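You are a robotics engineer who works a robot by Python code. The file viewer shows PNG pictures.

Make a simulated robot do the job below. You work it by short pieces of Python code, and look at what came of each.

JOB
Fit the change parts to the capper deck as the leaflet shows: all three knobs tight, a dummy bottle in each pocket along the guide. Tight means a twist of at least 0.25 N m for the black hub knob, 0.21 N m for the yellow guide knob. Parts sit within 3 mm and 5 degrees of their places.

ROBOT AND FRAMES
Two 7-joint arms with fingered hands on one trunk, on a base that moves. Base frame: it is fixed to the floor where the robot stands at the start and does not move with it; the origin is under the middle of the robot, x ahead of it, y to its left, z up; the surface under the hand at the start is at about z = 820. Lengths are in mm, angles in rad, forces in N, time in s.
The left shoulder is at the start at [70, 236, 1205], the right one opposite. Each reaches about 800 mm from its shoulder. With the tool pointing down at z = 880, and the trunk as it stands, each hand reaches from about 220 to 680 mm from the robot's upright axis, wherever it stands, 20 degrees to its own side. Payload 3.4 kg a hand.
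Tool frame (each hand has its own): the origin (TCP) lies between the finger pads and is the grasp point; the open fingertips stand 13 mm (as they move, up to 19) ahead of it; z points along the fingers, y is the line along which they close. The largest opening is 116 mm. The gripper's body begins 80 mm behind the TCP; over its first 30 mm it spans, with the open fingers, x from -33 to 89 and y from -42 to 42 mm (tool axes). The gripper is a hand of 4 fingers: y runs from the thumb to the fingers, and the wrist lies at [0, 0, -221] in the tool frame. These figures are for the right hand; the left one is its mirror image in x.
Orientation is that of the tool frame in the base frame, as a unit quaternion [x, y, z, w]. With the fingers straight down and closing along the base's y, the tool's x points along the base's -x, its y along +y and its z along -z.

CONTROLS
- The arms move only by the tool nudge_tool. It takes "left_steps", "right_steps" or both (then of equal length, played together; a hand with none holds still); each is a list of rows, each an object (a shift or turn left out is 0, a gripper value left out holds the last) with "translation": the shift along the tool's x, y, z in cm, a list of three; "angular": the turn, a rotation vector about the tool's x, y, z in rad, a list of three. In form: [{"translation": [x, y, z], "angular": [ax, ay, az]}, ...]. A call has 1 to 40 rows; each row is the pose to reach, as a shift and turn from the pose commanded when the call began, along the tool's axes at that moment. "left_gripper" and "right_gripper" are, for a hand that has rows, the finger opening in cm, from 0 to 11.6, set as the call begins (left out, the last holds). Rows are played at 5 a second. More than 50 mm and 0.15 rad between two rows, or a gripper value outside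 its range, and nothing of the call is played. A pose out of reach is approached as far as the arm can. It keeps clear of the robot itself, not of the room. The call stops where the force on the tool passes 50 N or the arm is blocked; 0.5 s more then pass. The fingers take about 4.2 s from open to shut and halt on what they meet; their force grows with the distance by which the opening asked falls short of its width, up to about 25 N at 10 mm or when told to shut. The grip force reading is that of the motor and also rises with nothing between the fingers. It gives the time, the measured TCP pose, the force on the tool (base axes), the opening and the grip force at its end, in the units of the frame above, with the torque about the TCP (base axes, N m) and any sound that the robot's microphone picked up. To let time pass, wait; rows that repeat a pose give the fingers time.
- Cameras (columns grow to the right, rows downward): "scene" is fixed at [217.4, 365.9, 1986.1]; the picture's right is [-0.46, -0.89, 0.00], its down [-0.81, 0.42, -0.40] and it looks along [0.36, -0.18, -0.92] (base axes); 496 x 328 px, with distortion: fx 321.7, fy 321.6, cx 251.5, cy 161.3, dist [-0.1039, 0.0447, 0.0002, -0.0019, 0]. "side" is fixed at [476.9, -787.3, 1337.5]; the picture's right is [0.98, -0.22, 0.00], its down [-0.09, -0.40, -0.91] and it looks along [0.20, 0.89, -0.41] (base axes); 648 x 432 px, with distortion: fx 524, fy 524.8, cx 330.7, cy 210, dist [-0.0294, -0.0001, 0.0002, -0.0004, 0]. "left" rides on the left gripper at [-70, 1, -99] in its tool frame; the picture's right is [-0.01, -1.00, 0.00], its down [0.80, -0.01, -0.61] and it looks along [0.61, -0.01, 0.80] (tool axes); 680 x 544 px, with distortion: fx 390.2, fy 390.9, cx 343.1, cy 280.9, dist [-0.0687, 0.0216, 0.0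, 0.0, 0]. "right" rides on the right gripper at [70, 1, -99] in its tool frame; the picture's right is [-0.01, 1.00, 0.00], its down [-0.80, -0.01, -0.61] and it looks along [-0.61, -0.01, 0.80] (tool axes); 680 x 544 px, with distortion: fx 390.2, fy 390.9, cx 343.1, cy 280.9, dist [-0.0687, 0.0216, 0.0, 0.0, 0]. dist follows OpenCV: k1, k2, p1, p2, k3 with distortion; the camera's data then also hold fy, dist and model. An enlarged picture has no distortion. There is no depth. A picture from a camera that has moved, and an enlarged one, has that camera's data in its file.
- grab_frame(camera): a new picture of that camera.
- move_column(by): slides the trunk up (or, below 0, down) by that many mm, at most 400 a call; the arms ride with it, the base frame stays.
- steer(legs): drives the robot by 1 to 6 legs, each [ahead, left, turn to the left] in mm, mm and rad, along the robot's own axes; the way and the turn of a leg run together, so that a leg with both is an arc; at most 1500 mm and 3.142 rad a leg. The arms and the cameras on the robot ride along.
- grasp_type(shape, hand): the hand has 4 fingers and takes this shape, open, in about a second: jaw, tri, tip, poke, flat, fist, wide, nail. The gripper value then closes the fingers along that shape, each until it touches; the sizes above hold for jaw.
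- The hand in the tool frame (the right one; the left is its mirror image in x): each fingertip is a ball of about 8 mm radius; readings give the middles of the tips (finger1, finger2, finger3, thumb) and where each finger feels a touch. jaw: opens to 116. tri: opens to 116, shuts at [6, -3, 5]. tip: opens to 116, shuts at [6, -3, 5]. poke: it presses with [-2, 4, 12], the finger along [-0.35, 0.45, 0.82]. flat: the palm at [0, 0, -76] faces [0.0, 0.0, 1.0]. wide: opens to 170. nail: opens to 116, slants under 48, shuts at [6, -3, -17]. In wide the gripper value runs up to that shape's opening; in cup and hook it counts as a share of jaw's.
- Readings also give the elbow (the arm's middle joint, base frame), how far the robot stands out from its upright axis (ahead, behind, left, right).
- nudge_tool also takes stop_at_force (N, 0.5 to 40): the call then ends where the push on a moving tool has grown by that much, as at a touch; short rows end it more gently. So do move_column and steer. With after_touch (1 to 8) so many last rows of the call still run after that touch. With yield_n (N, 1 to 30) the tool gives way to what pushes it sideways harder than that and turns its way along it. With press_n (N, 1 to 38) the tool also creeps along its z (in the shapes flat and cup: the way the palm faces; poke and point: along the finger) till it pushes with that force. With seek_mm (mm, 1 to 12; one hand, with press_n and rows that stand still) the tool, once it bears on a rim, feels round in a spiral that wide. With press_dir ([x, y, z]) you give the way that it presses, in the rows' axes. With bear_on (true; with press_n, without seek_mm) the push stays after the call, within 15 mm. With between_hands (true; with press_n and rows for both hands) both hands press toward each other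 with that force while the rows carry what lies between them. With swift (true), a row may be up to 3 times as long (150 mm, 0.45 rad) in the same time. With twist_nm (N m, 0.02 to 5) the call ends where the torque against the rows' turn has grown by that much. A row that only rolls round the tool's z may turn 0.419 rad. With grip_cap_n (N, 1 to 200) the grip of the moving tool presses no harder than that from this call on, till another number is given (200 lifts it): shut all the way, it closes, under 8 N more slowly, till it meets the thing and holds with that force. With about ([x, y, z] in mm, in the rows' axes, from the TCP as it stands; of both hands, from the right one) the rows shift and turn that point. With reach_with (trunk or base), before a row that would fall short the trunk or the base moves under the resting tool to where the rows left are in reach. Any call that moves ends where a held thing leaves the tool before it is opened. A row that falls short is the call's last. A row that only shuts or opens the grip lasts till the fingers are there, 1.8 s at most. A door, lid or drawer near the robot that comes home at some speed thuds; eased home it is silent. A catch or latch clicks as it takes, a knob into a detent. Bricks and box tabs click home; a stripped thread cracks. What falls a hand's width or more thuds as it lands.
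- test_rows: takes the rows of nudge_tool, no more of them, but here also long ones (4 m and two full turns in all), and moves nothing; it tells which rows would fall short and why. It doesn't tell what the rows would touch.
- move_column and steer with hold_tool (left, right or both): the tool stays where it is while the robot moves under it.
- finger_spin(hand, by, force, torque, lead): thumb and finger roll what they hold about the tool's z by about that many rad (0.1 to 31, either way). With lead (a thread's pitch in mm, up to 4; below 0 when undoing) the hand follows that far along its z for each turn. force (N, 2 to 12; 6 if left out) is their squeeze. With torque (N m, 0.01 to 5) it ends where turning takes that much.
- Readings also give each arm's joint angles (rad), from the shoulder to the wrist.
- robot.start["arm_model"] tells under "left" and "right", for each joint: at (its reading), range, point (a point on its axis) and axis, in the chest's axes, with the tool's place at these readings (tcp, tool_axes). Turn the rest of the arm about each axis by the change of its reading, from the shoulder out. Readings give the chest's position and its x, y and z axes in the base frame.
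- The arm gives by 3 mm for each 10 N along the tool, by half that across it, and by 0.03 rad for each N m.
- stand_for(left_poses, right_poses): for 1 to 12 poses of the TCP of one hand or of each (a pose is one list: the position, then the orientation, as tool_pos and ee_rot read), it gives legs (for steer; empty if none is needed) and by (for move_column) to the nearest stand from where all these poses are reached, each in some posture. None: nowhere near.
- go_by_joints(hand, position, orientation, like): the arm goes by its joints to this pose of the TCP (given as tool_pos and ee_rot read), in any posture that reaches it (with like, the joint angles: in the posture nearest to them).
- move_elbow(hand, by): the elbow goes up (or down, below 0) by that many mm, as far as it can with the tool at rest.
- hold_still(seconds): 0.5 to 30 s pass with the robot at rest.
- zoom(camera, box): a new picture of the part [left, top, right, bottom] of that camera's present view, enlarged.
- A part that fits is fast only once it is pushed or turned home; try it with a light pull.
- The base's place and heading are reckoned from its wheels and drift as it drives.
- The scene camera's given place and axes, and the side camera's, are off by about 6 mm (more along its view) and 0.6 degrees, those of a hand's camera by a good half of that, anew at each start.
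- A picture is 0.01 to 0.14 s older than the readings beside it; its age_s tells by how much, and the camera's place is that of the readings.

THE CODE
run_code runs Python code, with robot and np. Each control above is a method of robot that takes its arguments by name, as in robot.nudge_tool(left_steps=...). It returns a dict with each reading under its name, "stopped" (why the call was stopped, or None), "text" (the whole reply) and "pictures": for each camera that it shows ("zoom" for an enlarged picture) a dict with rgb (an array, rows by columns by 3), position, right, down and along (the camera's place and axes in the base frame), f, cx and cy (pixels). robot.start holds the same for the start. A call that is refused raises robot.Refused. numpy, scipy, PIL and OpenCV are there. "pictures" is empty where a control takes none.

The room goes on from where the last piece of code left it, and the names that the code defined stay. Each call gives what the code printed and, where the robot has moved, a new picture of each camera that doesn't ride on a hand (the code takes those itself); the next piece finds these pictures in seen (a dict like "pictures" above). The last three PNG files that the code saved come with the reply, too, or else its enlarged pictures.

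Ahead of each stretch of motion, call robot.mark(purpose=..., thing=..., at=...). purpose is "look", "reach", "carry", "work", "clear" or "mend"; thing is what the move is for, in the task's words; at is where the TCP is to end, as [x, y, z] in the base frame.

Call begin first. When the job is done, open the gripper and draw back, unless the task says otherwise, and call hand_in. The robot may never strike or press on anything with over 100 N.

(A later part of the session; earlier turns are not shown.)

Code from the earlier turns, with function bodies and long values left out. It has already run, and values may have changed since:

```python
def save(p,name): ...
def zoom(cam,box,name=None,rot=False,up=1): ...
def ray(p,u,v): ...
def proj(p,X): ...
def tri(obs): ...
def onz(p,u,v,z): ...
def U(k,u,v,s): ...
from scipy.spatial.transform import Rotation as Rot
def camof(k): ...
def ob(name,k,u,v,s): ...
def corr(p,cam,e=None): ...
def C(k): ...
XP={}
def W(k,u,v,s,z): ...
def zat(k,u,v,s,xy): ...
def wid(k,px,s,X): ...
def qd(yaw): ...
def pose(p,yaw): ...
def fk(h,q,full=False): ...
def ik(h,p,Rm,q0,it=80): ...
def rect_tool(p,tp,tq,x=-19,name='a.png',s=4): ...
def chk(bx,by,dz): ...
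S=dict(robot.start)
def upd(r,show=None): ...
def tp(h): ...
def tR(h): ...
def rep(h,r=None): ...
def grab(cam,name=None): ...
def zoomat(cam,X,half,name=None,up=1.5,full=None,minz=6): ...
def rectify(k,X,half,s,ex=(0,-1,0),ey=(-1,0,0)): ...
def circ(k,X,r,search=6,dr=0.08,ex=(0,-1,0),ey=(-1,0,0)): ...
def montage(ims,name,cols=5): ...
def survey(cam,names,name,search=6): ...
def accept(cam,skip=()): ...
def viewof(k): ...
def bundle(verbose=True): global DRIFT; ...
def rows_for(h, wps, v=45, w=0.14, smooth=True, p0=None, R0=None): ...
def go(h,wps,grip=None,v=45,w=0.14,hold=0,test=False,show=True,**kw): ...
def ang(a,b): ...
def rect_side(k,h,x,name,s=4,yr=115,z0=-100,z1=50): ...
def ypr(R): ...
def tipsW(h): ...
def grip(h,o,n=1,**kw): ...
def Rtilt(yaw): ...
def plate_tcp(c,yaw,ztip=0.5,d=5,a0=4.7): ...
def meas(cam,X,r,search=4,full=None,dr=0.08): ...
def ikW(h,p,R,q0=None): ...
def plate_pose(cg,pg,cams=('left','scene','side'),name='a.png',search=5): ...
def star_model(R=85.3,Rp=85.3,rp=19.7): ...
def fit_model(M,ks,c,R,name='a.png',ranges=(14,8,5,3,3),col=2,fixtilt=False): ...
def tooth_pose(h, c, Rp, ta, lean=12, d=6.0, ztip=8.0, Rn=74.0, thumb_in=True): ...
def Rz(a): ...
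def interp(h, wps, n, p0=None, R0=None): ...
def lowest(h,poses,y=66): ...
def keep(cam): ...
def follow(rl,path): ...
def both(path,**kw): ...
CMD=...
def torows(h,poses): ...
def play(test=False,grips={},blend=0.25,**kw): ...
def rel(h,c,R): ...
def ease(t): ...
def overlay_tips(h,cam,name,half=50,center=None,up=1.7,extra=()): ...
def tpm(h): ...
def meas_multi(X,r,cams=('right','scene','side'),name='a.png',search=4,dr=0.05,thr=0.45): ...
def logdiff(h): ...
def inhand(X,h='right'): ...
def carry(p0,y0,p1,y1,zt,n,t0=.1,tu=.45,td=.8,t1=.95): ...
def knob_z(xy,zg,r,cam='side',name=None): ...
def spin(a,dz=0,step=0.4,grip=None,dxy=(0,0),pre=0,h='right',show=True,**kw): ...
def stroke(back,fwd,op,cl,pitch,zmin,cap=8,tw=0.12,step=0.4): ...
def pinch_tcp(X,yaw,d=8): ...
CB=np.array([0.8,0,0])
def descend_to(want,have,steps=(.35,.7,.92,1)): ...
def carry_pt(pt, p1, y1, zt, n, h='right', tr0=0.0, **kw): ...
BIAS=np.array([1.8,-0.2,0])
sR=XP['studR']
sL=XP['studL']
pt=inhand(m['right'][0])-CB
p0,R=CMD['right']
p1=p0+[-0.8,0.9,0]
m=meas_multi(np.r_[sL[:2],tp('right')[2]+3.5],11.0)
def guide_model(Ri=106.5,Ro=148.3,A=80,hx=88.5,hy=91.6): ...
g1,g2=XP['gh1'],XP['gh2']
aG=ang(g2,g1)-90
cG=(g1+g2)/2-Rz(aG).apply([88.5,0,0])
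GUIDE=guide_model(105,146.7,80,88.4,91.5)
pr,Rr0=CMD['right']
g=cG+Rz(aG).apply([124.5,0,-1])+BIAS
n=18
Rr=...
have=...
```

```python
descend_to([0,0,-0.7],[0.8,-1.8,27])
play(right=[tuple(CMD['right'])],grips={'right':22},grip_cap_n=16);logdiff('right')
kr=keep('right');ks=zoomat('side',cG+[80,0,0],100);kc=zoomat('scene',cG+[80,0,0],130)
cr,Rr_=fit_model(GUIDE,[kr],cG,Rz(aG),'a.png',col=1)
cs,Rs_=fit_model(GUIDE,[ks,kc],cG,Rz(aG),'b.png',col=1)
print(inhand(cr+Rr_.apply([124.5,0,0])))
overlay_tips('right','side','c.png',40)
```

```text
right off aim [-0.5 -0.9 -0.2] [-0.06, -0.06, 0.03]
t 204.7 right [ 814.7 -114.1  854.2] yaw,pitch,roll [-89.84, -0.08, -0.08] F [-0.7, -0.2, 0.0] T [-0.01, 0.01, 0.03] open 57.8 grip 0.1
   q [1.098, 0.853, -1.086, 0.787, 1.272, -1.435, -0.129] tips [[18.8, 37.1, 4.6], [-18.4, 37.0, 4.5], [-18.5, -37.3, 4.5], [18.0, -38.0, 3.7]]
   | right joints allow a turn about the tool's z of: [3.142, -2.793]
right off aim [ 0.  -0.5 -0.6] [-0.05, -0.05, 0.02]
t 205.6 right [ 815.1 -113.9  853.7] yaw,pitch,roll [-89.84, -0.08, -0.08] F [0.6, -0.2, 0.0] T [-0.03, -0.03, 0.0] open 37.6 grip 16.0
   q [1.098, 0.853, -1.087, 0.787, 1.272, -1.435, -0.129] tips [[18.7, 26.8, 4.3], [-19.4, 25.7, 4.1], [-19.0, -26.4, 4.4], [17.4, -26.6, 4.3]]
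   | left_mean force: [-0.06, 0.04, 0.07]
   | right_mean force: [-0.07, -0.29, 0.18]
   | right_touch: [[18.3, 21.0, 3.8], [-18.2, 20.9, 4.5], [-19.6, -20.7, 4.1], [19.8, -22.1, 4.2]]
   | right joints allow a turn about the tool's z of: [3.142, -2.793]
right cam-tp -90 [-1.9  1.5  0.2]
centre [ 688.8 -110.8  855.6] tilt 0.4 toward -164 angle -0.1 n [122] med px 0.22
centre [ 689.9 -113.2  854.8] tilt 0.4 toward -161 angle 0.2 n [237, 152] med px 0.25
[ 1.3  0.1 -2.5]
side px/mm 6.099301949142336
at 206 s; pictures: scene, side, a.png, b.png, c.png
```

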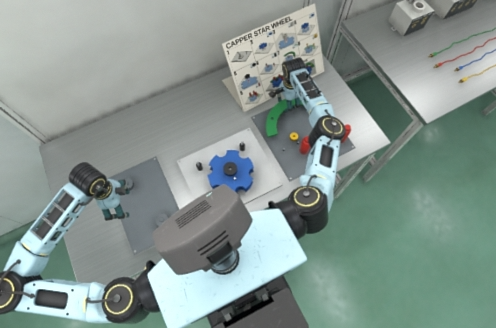

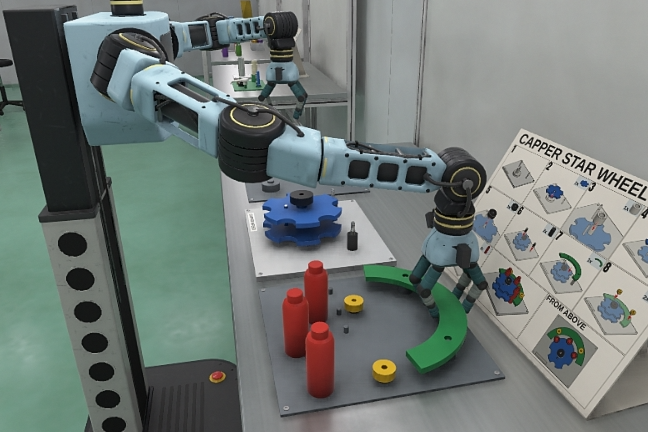

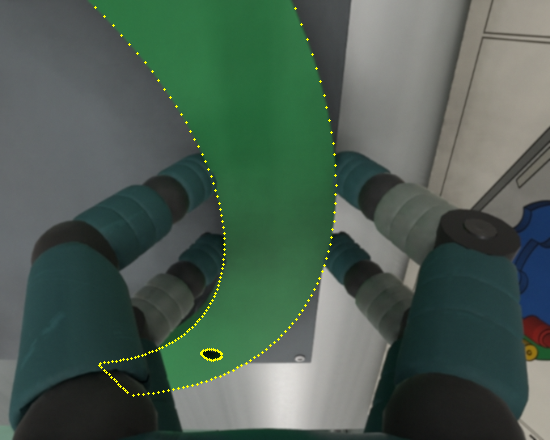

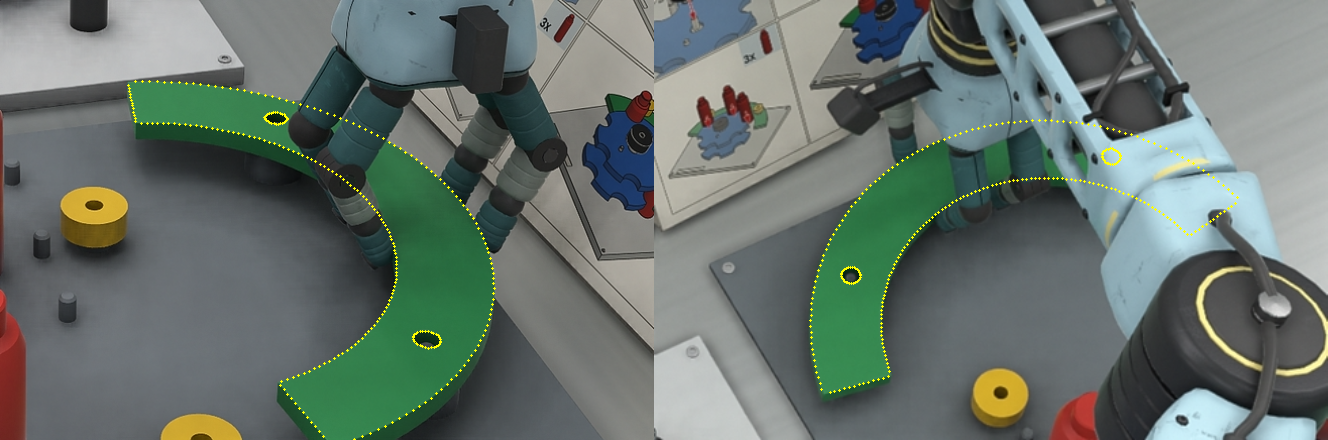

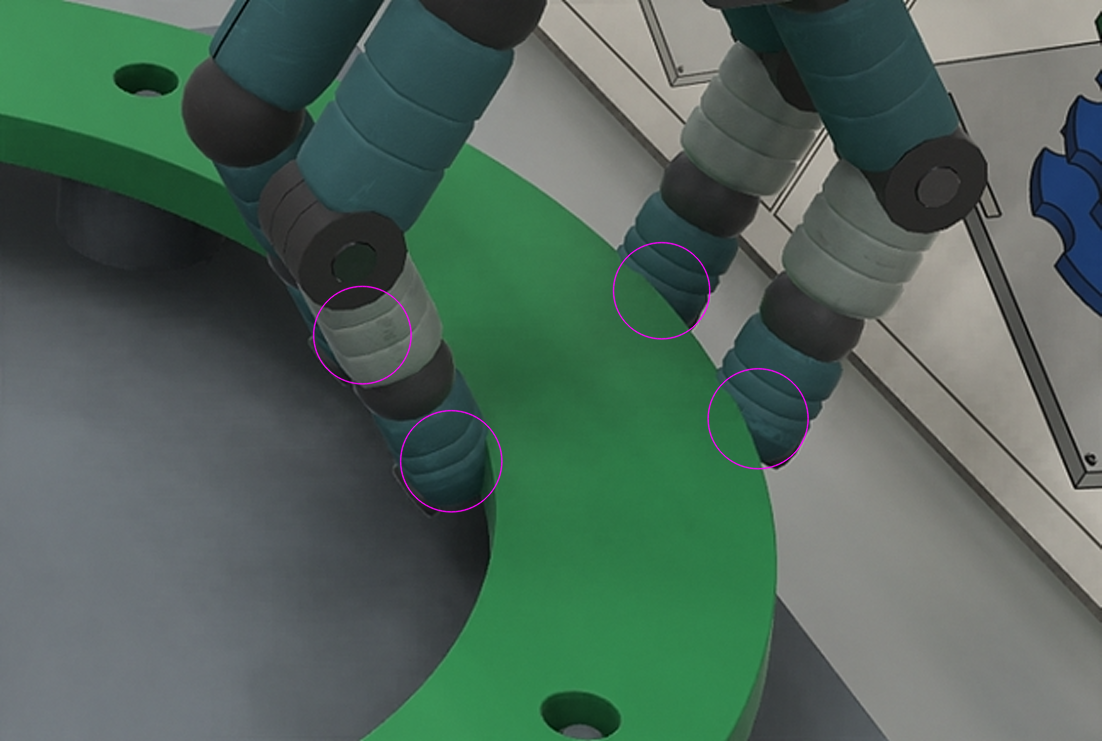

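```python
cT=np.r_[((sL+sR)/2-Rz(0.19).apply([88.4,0,0]))[:2],876.4]
c0=np.array([689.9,-113.2,855.4]);rg=rel('right',c0,Rz(0.2))
robot.mark(purpose='carry',thing='guide',at=follow(rg,[(cT,Rz(0.2))])[0][0].tolist())
r=play(right=follow(rg,[(c0+[0,0,z],Rz(0.2)) for z in (3,8,14,20)]))
def look_guide(c,R,name='b.png'):
    ks=zoomat('side',c+[80,0,0],100);kc=zoomat('scene',c+[70,0,0],135)
    return fit_model(GUIDE,[ks,kc],c,R,name,col=1)
cs,Rs_=look_guide(c0+[0,0,20],Rz(0.2))
if not r['stopped'] and Rs_.apply([0,0,1])[2]>np.cos(np.radians(3)):
    n=15;path=[]
    for i in range(1,n+1):
        t=i/n;f=ease((t-.08)/.92)
        path.append((np.array([c0[0]+(cT[0]-c0[0])*f**3,c0[1]+(cT[1]-c0[1])*f,875.4+(928-875.4)*np.sin(min(t/.3,1)*np.pi/2)-16*ease((t-.75)/.25)]),Rz(0.2)))
    print([np.round(p).tolist() for p,_ in path])
    if play(test=True,right=follow(rg,path)):
        play(right=follow(rg,path))
        cs,Rs_=look_guide(*path[-1]); kr=keep('right'); cr,Rr_=fit_model(GUIDE,[kr],cs,Rs_,'a.png',col=1)
        zoomat('side',cT+[85,0,20],70,'c.png',up=1.7)
```

```text
right off aim [ 1.1 -0.4  0.7] [-0.12, 0.05, 0.02]
t 206.9 right [ 816.2 -113.9  874.9] yaw,pitch,roll [-89.84, -0.0, -0.16] F [-0.8, 0.5, -1.8] T [0.05, -0.03, -0.01] open 37.9 grip 15.6
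   q [1.122, 0.881, -1.075, 0.831, 1.269, -1.48, -0.115] tips [[18.7, 26.8, 4.3], [-19.4, 25.7, 4.1], [-19.0, -26.4, 4.4], [17.4, -26.6, 4.3]]
   | right_touch: [[17.6, 21.5, 4.5], [-18.1, 21.0, 4.2], [-20.1, -21.0, 3.3], [19.4, -21.3, 3.8]]
   | right joints allow a turn about the tool's z of: [3.142, -2.793]
centre [ 690.  -114.8  875.3] tilt 0.6 toward -167 angle 0.2 n [241, 139] med px 0.25
[[690.0, -113.0, 893.0], [690.0, -110.0, 909.0], [690.0, -97.0, 921.0], [690.0, -76.0, 927.0], [690.0, -49.0, 928.0], [689.0, -17.0, 928.0], [687.0, 18.0, 928.0], [683.0, 56.0, 928.0], [678.0, 93.0, 928.0], [671.0, 129.0, 928.0], [662.0, 162.0, 928.0], [652.0, 190.0, 926.0], [643.0, 212.0, 921.0], [636.0, 227.0, 915.0], [634.0, 232.0, 912.0]]
every row is in reach
right off aim [-0.9  0.7  0.3] [0.29, 0.13, 0.02]
t 211.1 right [758.3 232.3 911.1] yaw,pitch,roll [-89.84, 0.08, 0.24] F [-0.3, 0.6, -1.3] T [-0.01, -0.07, 0.0] open 37.9 grip 16.1
   q [1.101, 0.614, -1.176, 1.646, 1.199, -1.7, 0.923] tips [[18.7, 26.8, 4.3], [-19.4, 25.7, 4.1], [-19.0, -26.4, 4.4], [17.4, -26.6, 4.3]]
   | right_touch: [[18.0, 20.8, 4.2], [-17.8, 21.0, 3.6], [-20.3, -21.6, 3.1], [18.7, -20.7, 4.2]]
   | right joints allow a turn about the tool's z of: [2.269, -3.84]
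centre [633.3 232.3 912.7] tilt 0.3 toward -135 angle 0.2 n [217, 249] med px 0.25
centre [632.7 233.2 914. ] tilt 0.2 toward -93 angle -0.1 n [134] med px 0.26
at 211 s; pictures: scene, side, b.png, a.png, c.png
```

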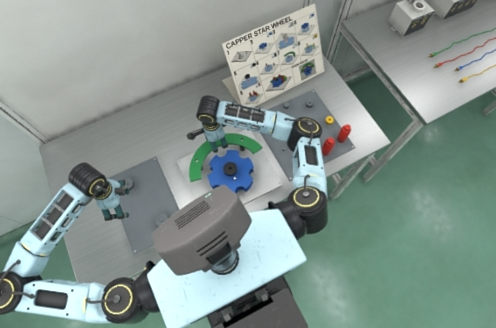

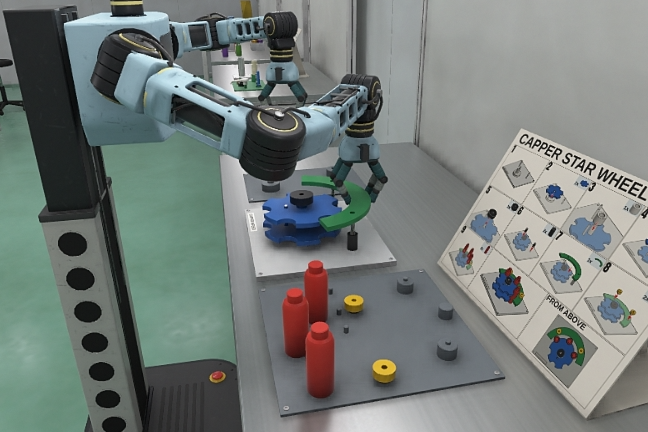

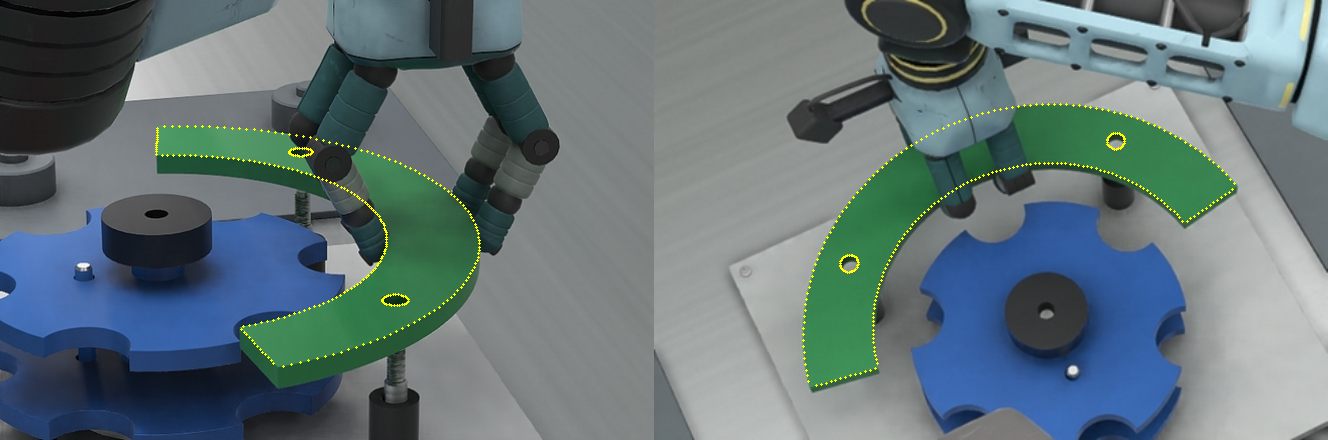

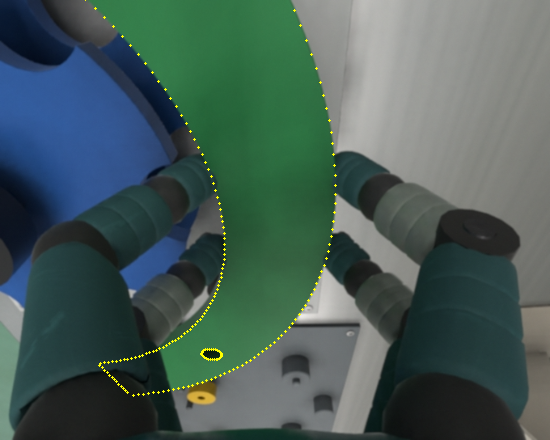

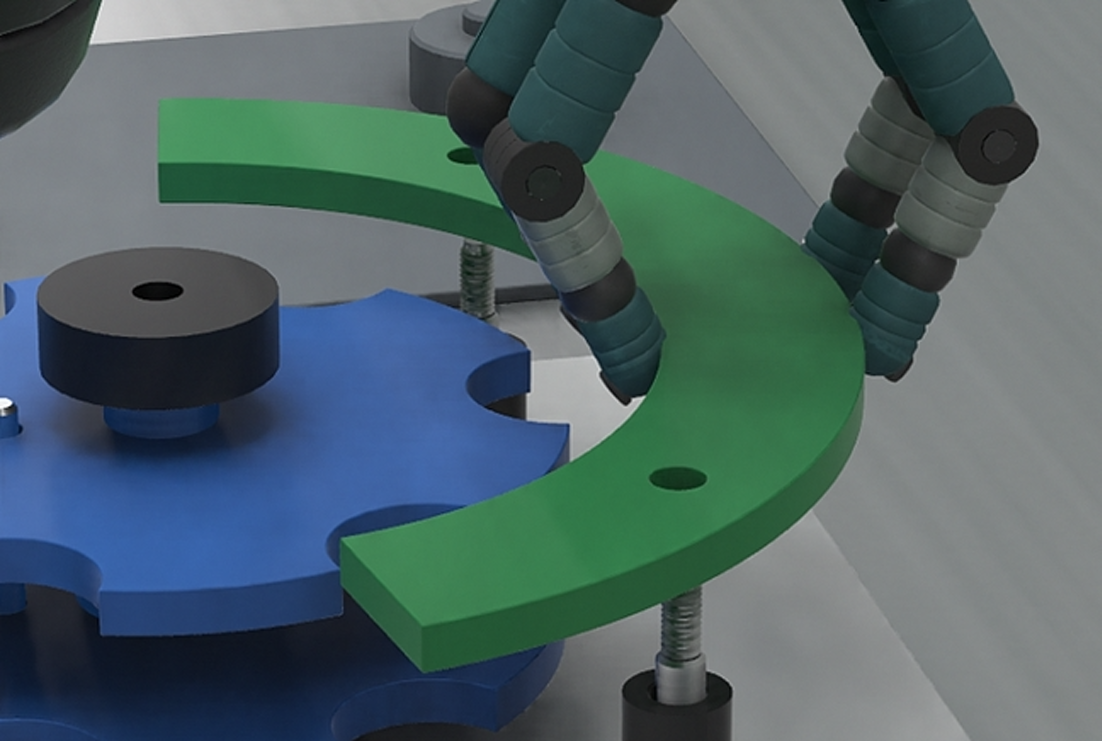

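```python
rg=rel('right',cs,Rz(0.2))
r=play(right=follow(rg,[(np.r_[cT[:2]+[dx,0],z],Rz(0.2)) for dx,z in ((0,910),(0,905),(0,901),(.3,897),(.6,893),(.8,890))]),stop_at_force=3)
cs,Rs_=look_guide(np.r_[cT[:2],tp('right')[2]+1.5],Rz(0.2))
zoomat('side',cT+[95,0,20],40,'c.png',up=1.7);zoomat('scene',cT+[95,0,20],45,'a.png',up=2,minz=10)
```

```text
right off aim [-0.3 -0.3 -0.8] [0.22, 0.1, 0.01]
t 212.8 right [760.2 231.1 887.4] yaw,pitch,roll [-89.84, 0.08, 0.24] F [-1.2, 0.4, -1.4] T [-0.03, -0.03, 0.0] open 37.9 grip 16.0
   q [1.066, 0.609, -1.196, 1.618, 1.166, -1.653, 0.904] tips [[18.7, 26.8, 4.3], [-19.4, 25.7, 4.1], [-19.0, -26.4, 4.4], [17.4, -26.6, 4.3]]
   | right_touch: [[18.3, 20.8, 4.0], [-18.0, 21.4, 4.4], [-20.2, -20.7, 3.6], [18.8, -21.2, 3.9]]
   | right joints allow a turn about the tool's z of: [2.269, -3.84]
centre [634.6 231.1 888.8] tilt 0.3 toward -136 angle 0.2 n [209, 252] med px 0.25
at 213 s; pictures: scene, side, b.png, c.png, a.png
```

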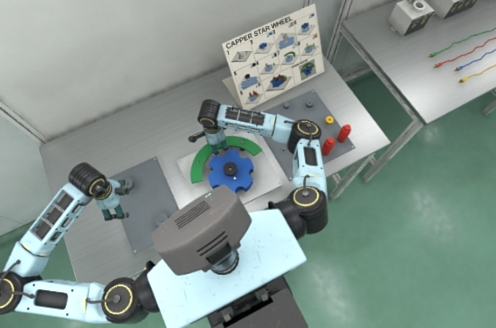

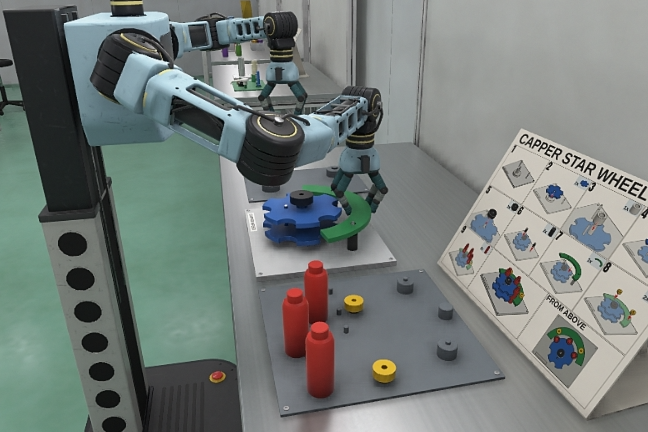

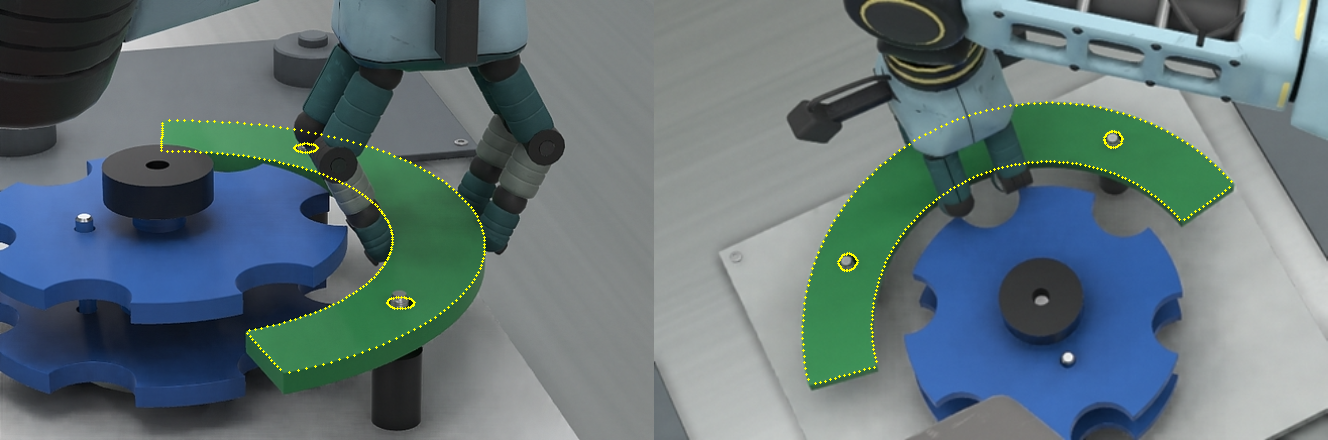

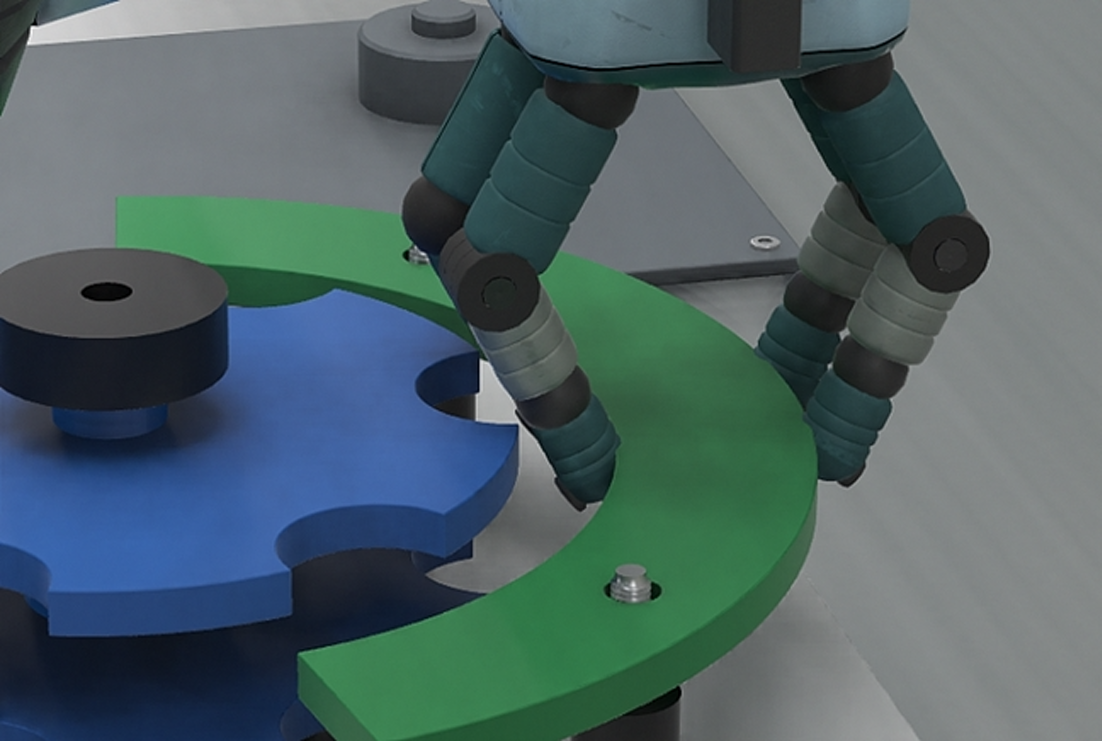

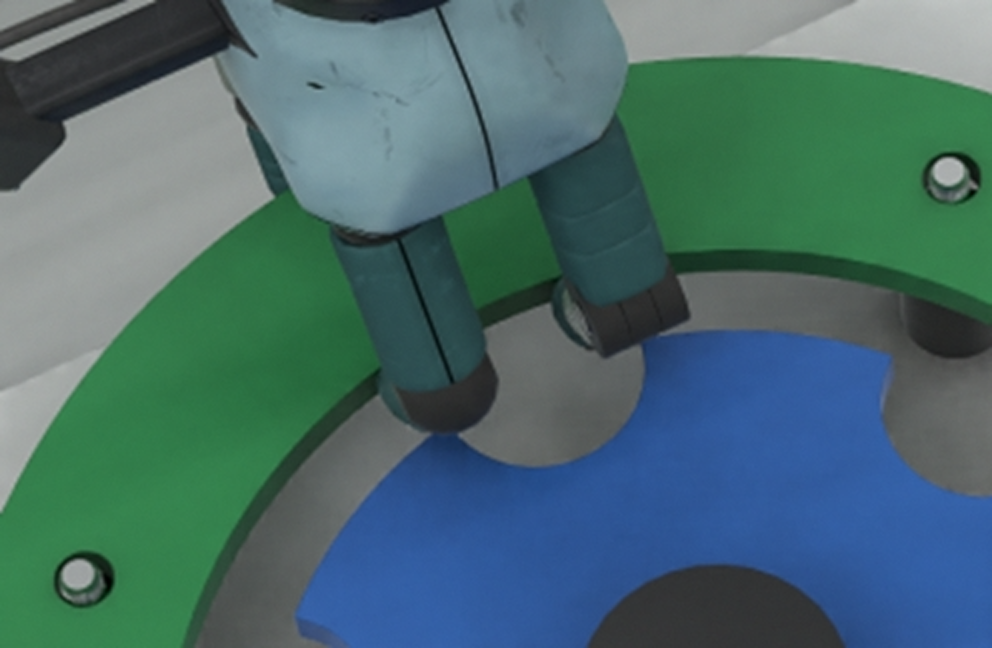

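```python
p0,R=CMD['right']
robot.mark(purpose='clear',thing='guide',at=(p0+[2,0,40]).tolist())
r=play(right=[(p0+d,R) for d in ([0,.5,-1],[.7,.7,-1.5],[1.5,.7,-1.5],[2,.7,-1],[2,.7,-1],[2,.7,0],[2,.7,3],[2,.7,14],[2,.7,32],[2,-8,44])],grips={'right':45})
cs,Rs_=look_guide(cT,Rz(0.2))
zoomat('side',cT+[85,-20,0],60,'c.png',up=1.7)
```

```text
right off aim [-0.4  0.4 -1.3] [0.16, 0.07, 0.01]
t 215.4 right [762.  223.7 930.7] yaw,pitch,roll [-89.84, 0.08, 0.24] F [-0.3, -0.4, -0.2] T [0.0, -0.03, -0.02] open 44.0 grip 0.1
   q [1.14, 0.635, -1.168, 1.651, 1.237, -1.728, 0.913] tips [[19.0, 29.2, 4.7], [-18.6, 29.7, 5.3], [-19.0, -30.3, 4.7], [17.6, -29.9, 4.9]]
   | right joints allow a turn about the tool's z of: [2.269, -3.84]
centre [634.3 231.9 876.4] tilt 0.1 toward -98 angle 0.2 n [219, 264] med px 0.25
at 215 s; pictures: scene, side, b.png, c.png
```

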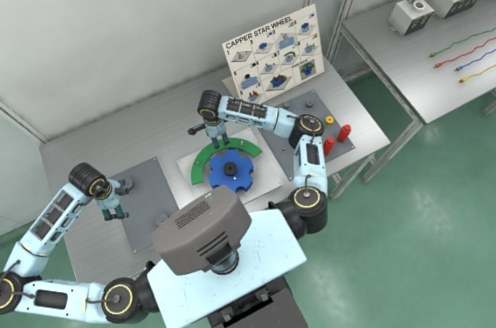

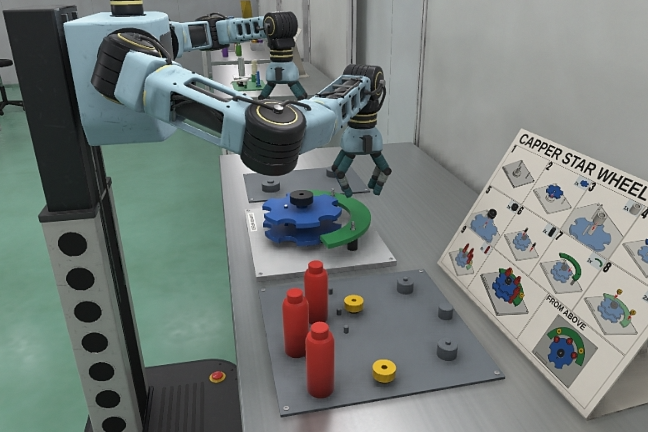

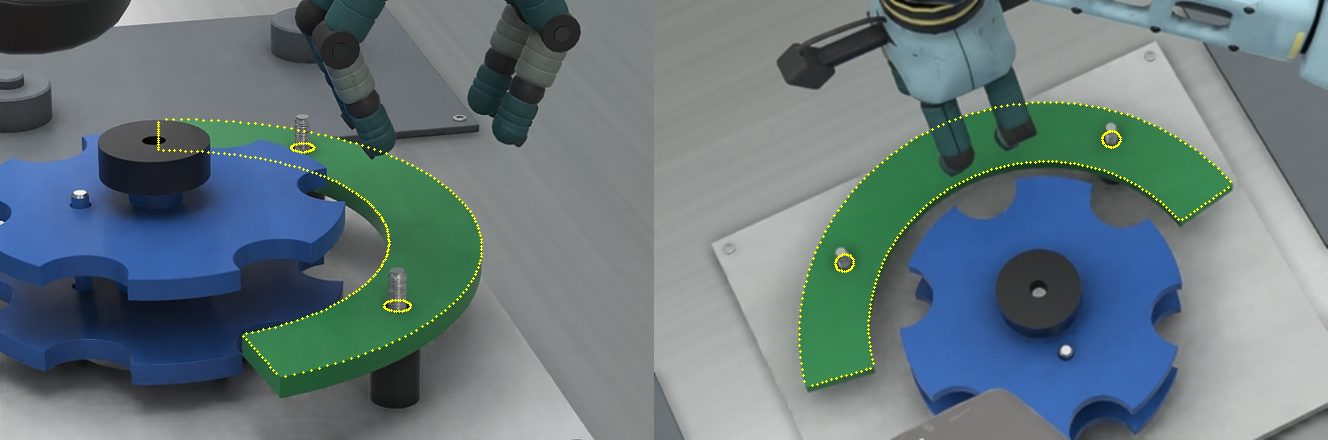

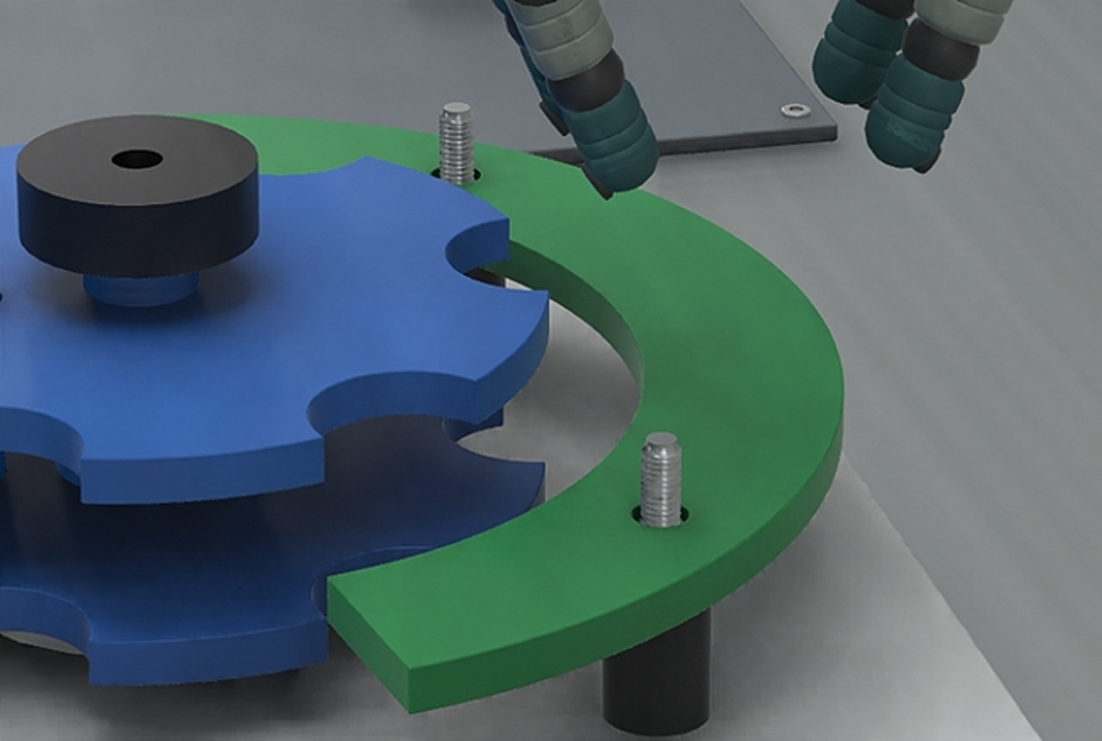

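```python
pr,Rr0=CMD['right'];y1=XP['yel1'];g=y1+[0,0,-2]+BIAS
n=13
Rr=interp('right',[(1/n,pr+[-2,-20,2],-97),(8/n,np.r_[g[:2]+[30,20],940],-153),(9/n,np.r_[g[:2]+[14,4],932],-161),(10/n,np.r_[g[:2]+[6,0],918],-169),(11/n,np.r_[g[:2]+[2,0],900],-172),(12/n,np.r_[g[:2],882],None),(1,np.r_[g[:2],872],None)],n)
print([np.round(p).tolist() for p,R in Rr])
if play(test=True,right=Rr+[(g,Rr[-1][1])]):
    robot.mark(purpose='reach',thing='yellow guide knob',at=g.tolist())
    play(right=Rr,grips={'right':32})
    m=meas_multi(y1,16.05,cams=('right',)); have=inhand(m['right'][0]);print(have)
    grab('right','b.png');logdiff('right')
```

```text
[[760.0, 203.0, 934.0], [752.0, 168.0, 935.0], [744.0, 133.0, 935.0], [736.0, 97.0, 936.0], [728.0, 62.0, 937.0], [720.0, 26.0, 938.0], [712.0, -9.0, 939.0], [704.0, -44.0, 940.0], [688.0, -60.0, 932.0], [680.0, -64.0, 918.0], [676.0, -64.0, 900.0], [674.0, -64.0, 882.0], [674.0, -64.0, 872.0]]
every row is in reach
right off aim [-1.4 -1.5  0.4] [-0.13, 0.22, 0.09]
t 219.0 right [672.2 -65.9 872.4] yaw,pitch,roll [-172.09, 0.22, -0.13] F [-0.3, 0.2, 0.0] T [0.01, 0.01, 0.01] open 30.9 grip 0.0
   q [0.703, 1.459, -0.979, 1.778, 1.422, -1.318, 1.737] tips [[19.5, 24.7, 4.6], [-19.4, 24.3, 4.8], [-18.5, -23.7, 5.1], [19.2, -24.3, 5.5]]
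   | right joints allow a turn about the tool's z of: [1.222, -4.712]
right [671.7 -63.5 846.4] 16.06 1.2
[ 0.6 -2.4 25.4]
right cam-tp -172 [-0.9 -0.  -0.6]
at 219 s; pictures: scene, side, a.png, b.png
```

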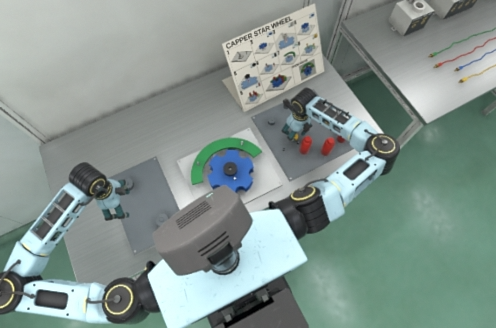

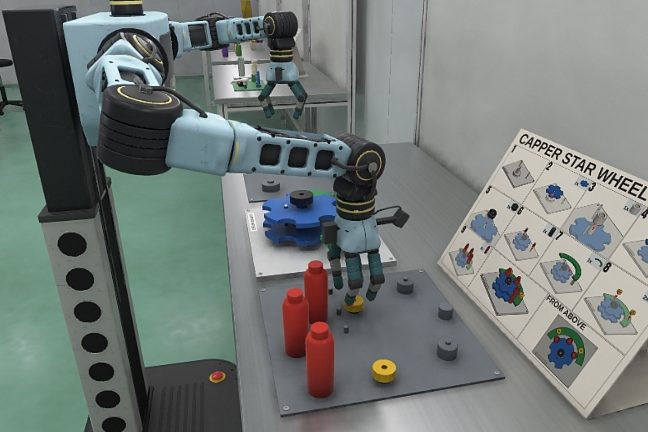

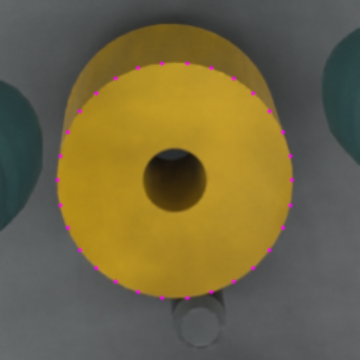

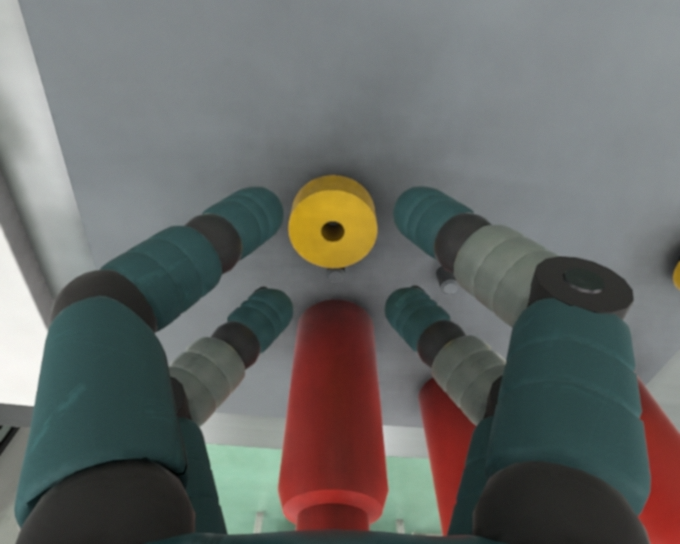

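```python
descend_to([0,0,-2],have)
play(right=[tuple(CMD['right'])],grips={'right':0},grip_cap_n=10)
m=meas_multi(y1,16.05,cams=('right','side')); pt=inhand(m['right'][0])-CB; print(pt)
grab('right','b.png');overlay_tips('right','side','c.png',35)
```

```text
right off aim [1.1 0.2 0.2] [0.03, -0.06, 0.07]
t 220.2 right [673.9 -62.3 844.8] yaw,pitch,roll [-172.09, 0.0, 0.0] F [-0.2, -0.4, -0.1] T [-0.02, -0.05, 0.03] open 30.9 grip 0.1
   q [0.668, 1.415, -1.004, 1.744, 1.384, -1.271, 1.745] tips [[19.5, 24.7, 4.6], [-19.4, 24.3, 4.8], [-18.5, -23.7, 5.1], [19.2, -24.3, 5.5]]
   | right joints allow a turn about the tool's z of: [1.222, -4.712]
right off aim [ 0.7  0.3 -0.1] [0.14, -0.03, 0.05]
t 221.9 right [673.8 -62.1 844.6] yaw,pitch,roll [-172.09, 0.01, 0.11] F [-0.1, -0.5, -0.8] T [0.0, 0.02, 0.0] open 7.7 grip 10.3
   q [0.668, 1.415, -1.004, 1.744, 1.384, -1.269, 1.745] tips [[18.4, 8.7, 3.1], [-19.1, 8.4, 3.5], [-19.5, -9.2, 3.1], [19.3, -7.3, 3.0]]
   | left_mean force: [0.09, -0.05, 0.07]
   | right_mean force: [0.03, -0.31, 0.07]
   | right_touch: [[14.1, 6.4, 2.8], [-13.4, 6.0, 3.2], [-14.7, -5.7, 3.5], [14.5, -6.4, 3.0]]
   | right joints allow a turn about the tool's z of: [1.222, -4.712]
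right [671.9 -61.7 846.4] 16.29 0.8
side [673.  -60.3 846.4] 15.84 0.51
[-1.   0.2 -2.5]
side px/mm 5.967137711093497
at 222 s; pictures: scene, side, a.png, b.png, c.png
```

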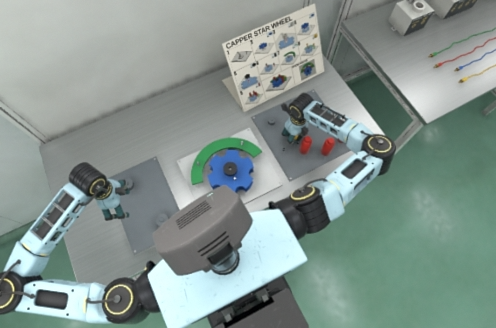

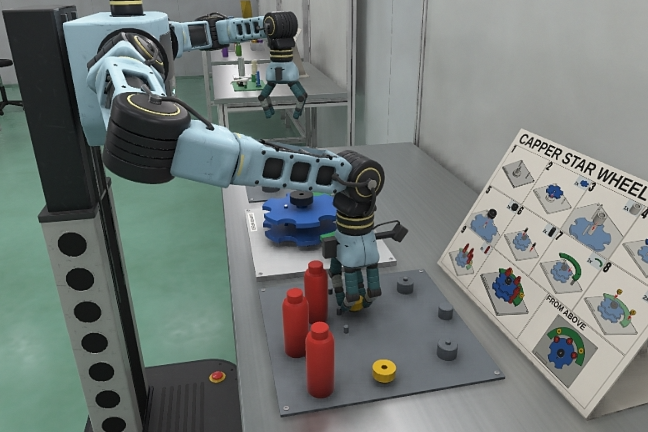

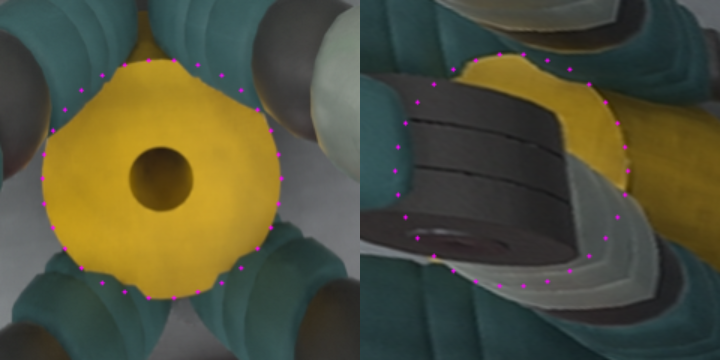

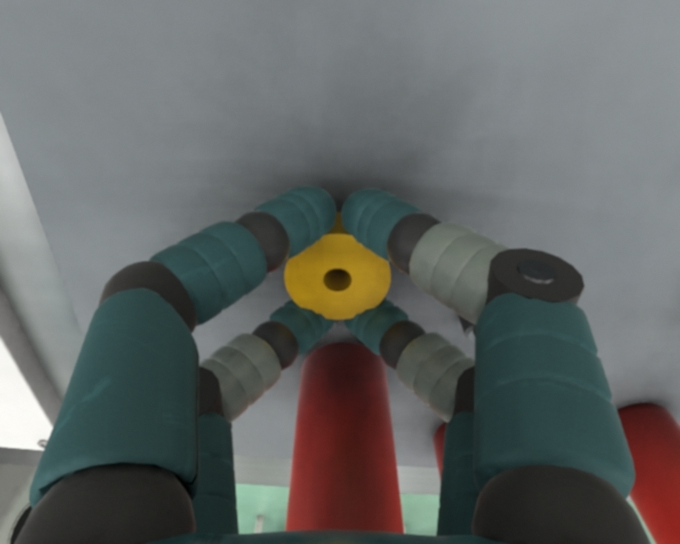

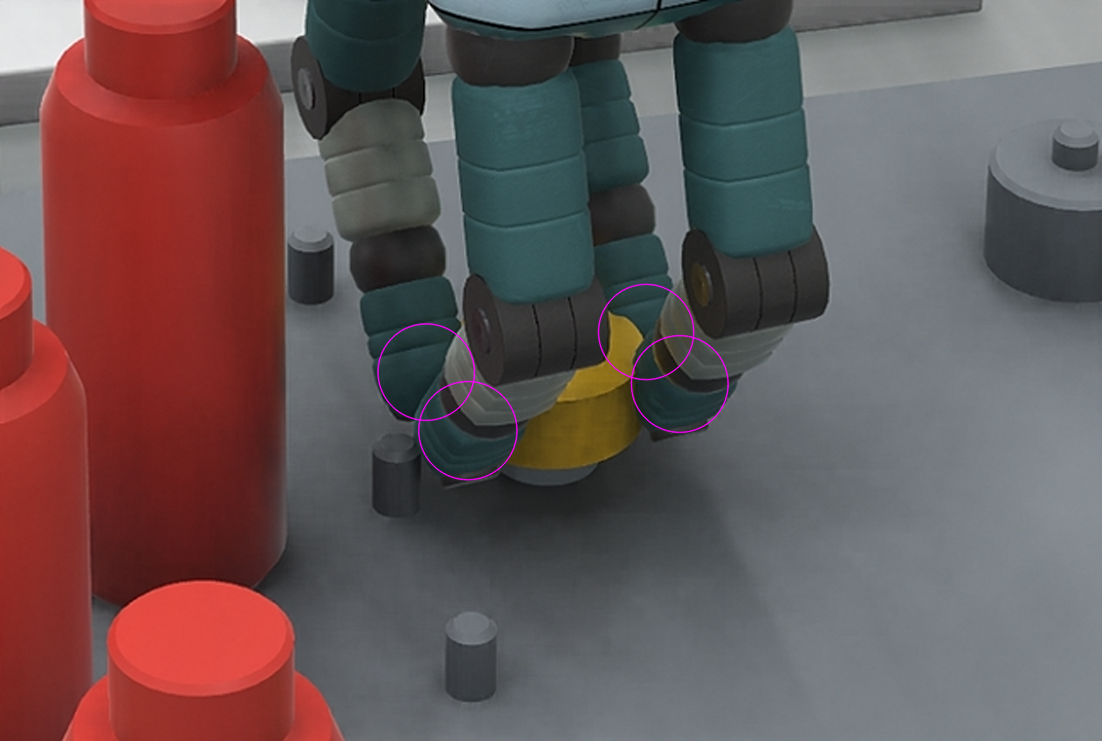

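```python
def rollpath(pts,yaws,h='right',grip=None,test=False,**kw):
    # positions with pure rolls about the tool's z; yaws in degrees, not wrapped
    p0,R0=CMD[h]; y0=yaws[0]; yc=ypr(R0)[0]; y0=yc+360*round((y0-yc)/360)
    rows=[{'translation':(R0.inv().apply(np.array(p)-p0)/10).tolist(),'angular':[0,0,float(np.radians(y0-y))]} for p,y in zip(pts,yaws)]
    a={h+'_steps':rows}
    if test:
        t=robot.test_rows(**a);print(t['text'].split('\nright fingertips')[0]);return 'every row' in t['text']
    if grip is not None: a[h+'_gripper']=grip/10
    r=upd(robot.nudge_tool(**a,**kw),h)
    p=np.array(pts[-1],float);R=R0*Rot.from_rotvec(rows[-1]['angular']);b=1 if r['stopped'] else .25
    print('off aim',tp(h)-p); CMD[h]=[p+(tp(h)-p)*b,R*Rot.from_rotvec((R.inv()*tR(h)).as_rotvec()*b)]
    return r
p0,R=CMD['right'];n=19
pts=[p for p,_ in carry(p0,0,np.r_[sL[:2],917]+BIAS,0,935,n,t0=.06,tu=.4,td=.75)]
pts=[p+[22*np.sin(np.pi*min(max(i-.5,0)/(n-2.5),1))**.8,0,0] for i,p in enumerate(pts)]
yaws=np.interp(range(n),[0,3,4,5,n-2,n-1],[-172,-172,-165,-150,116,130])
print([(np.round(p).tolist(),round(y)) for p,y in zip(pts,yaws)])
def check_knob(s,z):
    m=meas_multi(np.r_[s[:2],z],4.3,dr=.08); print(inhand(m['right'][0]))
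    kr=keep('right'); cr,Rr_=fit_model(GUIDE,[kr],cT,Rz(0.2),'b.png',col=1,fixtilt=True)
    hole=cr+Rr_.apply([88.4,91.5*np.sign(s[1]-232),0]); print('guide hole by hand cam',hole,'stud',s)
    zoomat('side',np.r_[s[:2],900],22,'c.png',minz=12); return m
if rollpath(pts,yaws,test=True):
    robot.mark(purpose='carry',thing='yellow guide knob',at=(pts[-1]-[0,0,14]).tolist())
    rollpath(pts,yaws);logdiff('right')
    m=check_knob(sL,tp('right')[2]+2.5)
```

```text
[([673.0, -62.0, 853.0], -172), ([677.0, -59.0, 868.0], -172), ([683.0, -49.0, 885.0], -172), ([689.0, -33.0, 902.0], -172), ([695.0, -11.0, 917.0], -165), ([701.0, 15.0, 928.0], -150), ([707.0, 45.0, 934.0], -128), ([713.0, 77.0, 935.0], -106), ([718.0, 110.0, 935.0], -84), ([722.0, 144.0, 935.0], -61), ([726.0, 178.0, 935.0], -39), ([729.0, 211.0, 935.0], -17), ([732.0, 241.0, 935.0], 5), ([733.0, 268.0, 935.0], 27), ([733.0, 290.0, 934.0], 50), ([732.0, 308.0, 929.0], 72), ([729.0, 319.0, 924.0], 94), ([724.0, 323.0, 919.0], 116), ([724.0, 324.0, 917.0], 130)]
every row is in reach
Traceback (most recent call last):
  File "code75", line 25, in <module>
    rollpath(pts,yaws);logdiff('right')
    ~~~~~~~~^^^^^^^^^^
  File "code75", line 9, in rollpath
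    r=upd(robot.nudge_tool(**a,**kw),h)
          ~~~~~~~~~~~~~~~~^^^^^^^^^^
Refused: row 6 steps farther than a row can; nothing moved
at 222 s; pictures: scene, side
```

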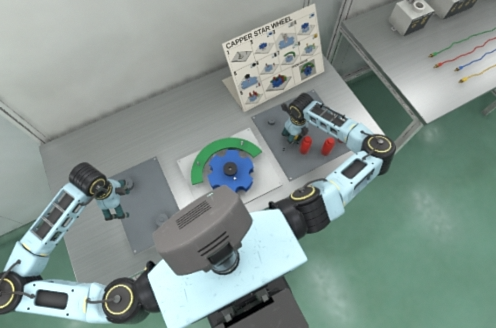

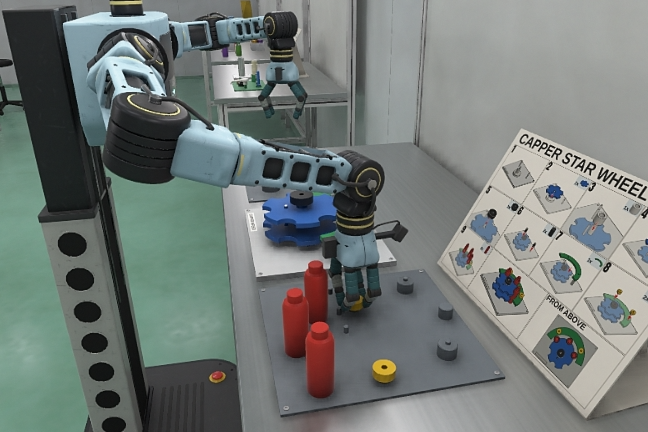

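```python
robot.mark(purpose='carry',thing='yellow guide knob',at=(pts[-1]-[0,0,14]).tolist())
pts[-1]=pts[-1]+[0,0,1.5];pts[-2]=pts[-2]+[0,0,1.5]
rollpath(pts,yaws,swift=True);logdiff('right')
m=check_knob(sL,tp('right')[2]+2.5)
```

```text
t 227.1 right [722.9 322.  919. ] yaw,pitch,roll [-229.8, 0.06, 0.15] F [0.3, 0.2, -0.8] T [-0.01, -0.02, 0.01] open 7.6 grip 9.9
   q [1.292, 0.45, -1.435, 1.681, 1.319, -1.606, -2.639] tips [[18.4, 8.7, 3.1], [-18.2, 6.6, 2.2], [-19.5, -9.2, 3.1], [19.9, -7.6, 2.6]]
   | right_touch: [[13.8, 7.1, 2.4], [-14.4, 3.6, 3.1], [-13.5, -5.6, 3.4], [14.3, -6.1, 3.0]]
   | right joints allow a turn about the tool's z of: [5.76, -0.349]
off aim [-1.  -1.5  0.5]
right cam-tp -230 [-0.7  1.  -0.7]
right [723.2 323.1 921.5] 4.38 1.49
scene [724.7 321.9 921.5] 4.64 0.14
side [723.9 321.  921.5] 3.96 0.17
[ 0.6 -0.8 -3.2]
centre [634.3 232.1 876.3] tilt 0.0 toward 138 angle 0.0 n [59] med px 0.24
guide hole by hand cam [722.7 323.6 876.3] stud [722.1 323.7 892.9]
at 227 s; pictures: scene, side, a.png, b.png, c.png
```

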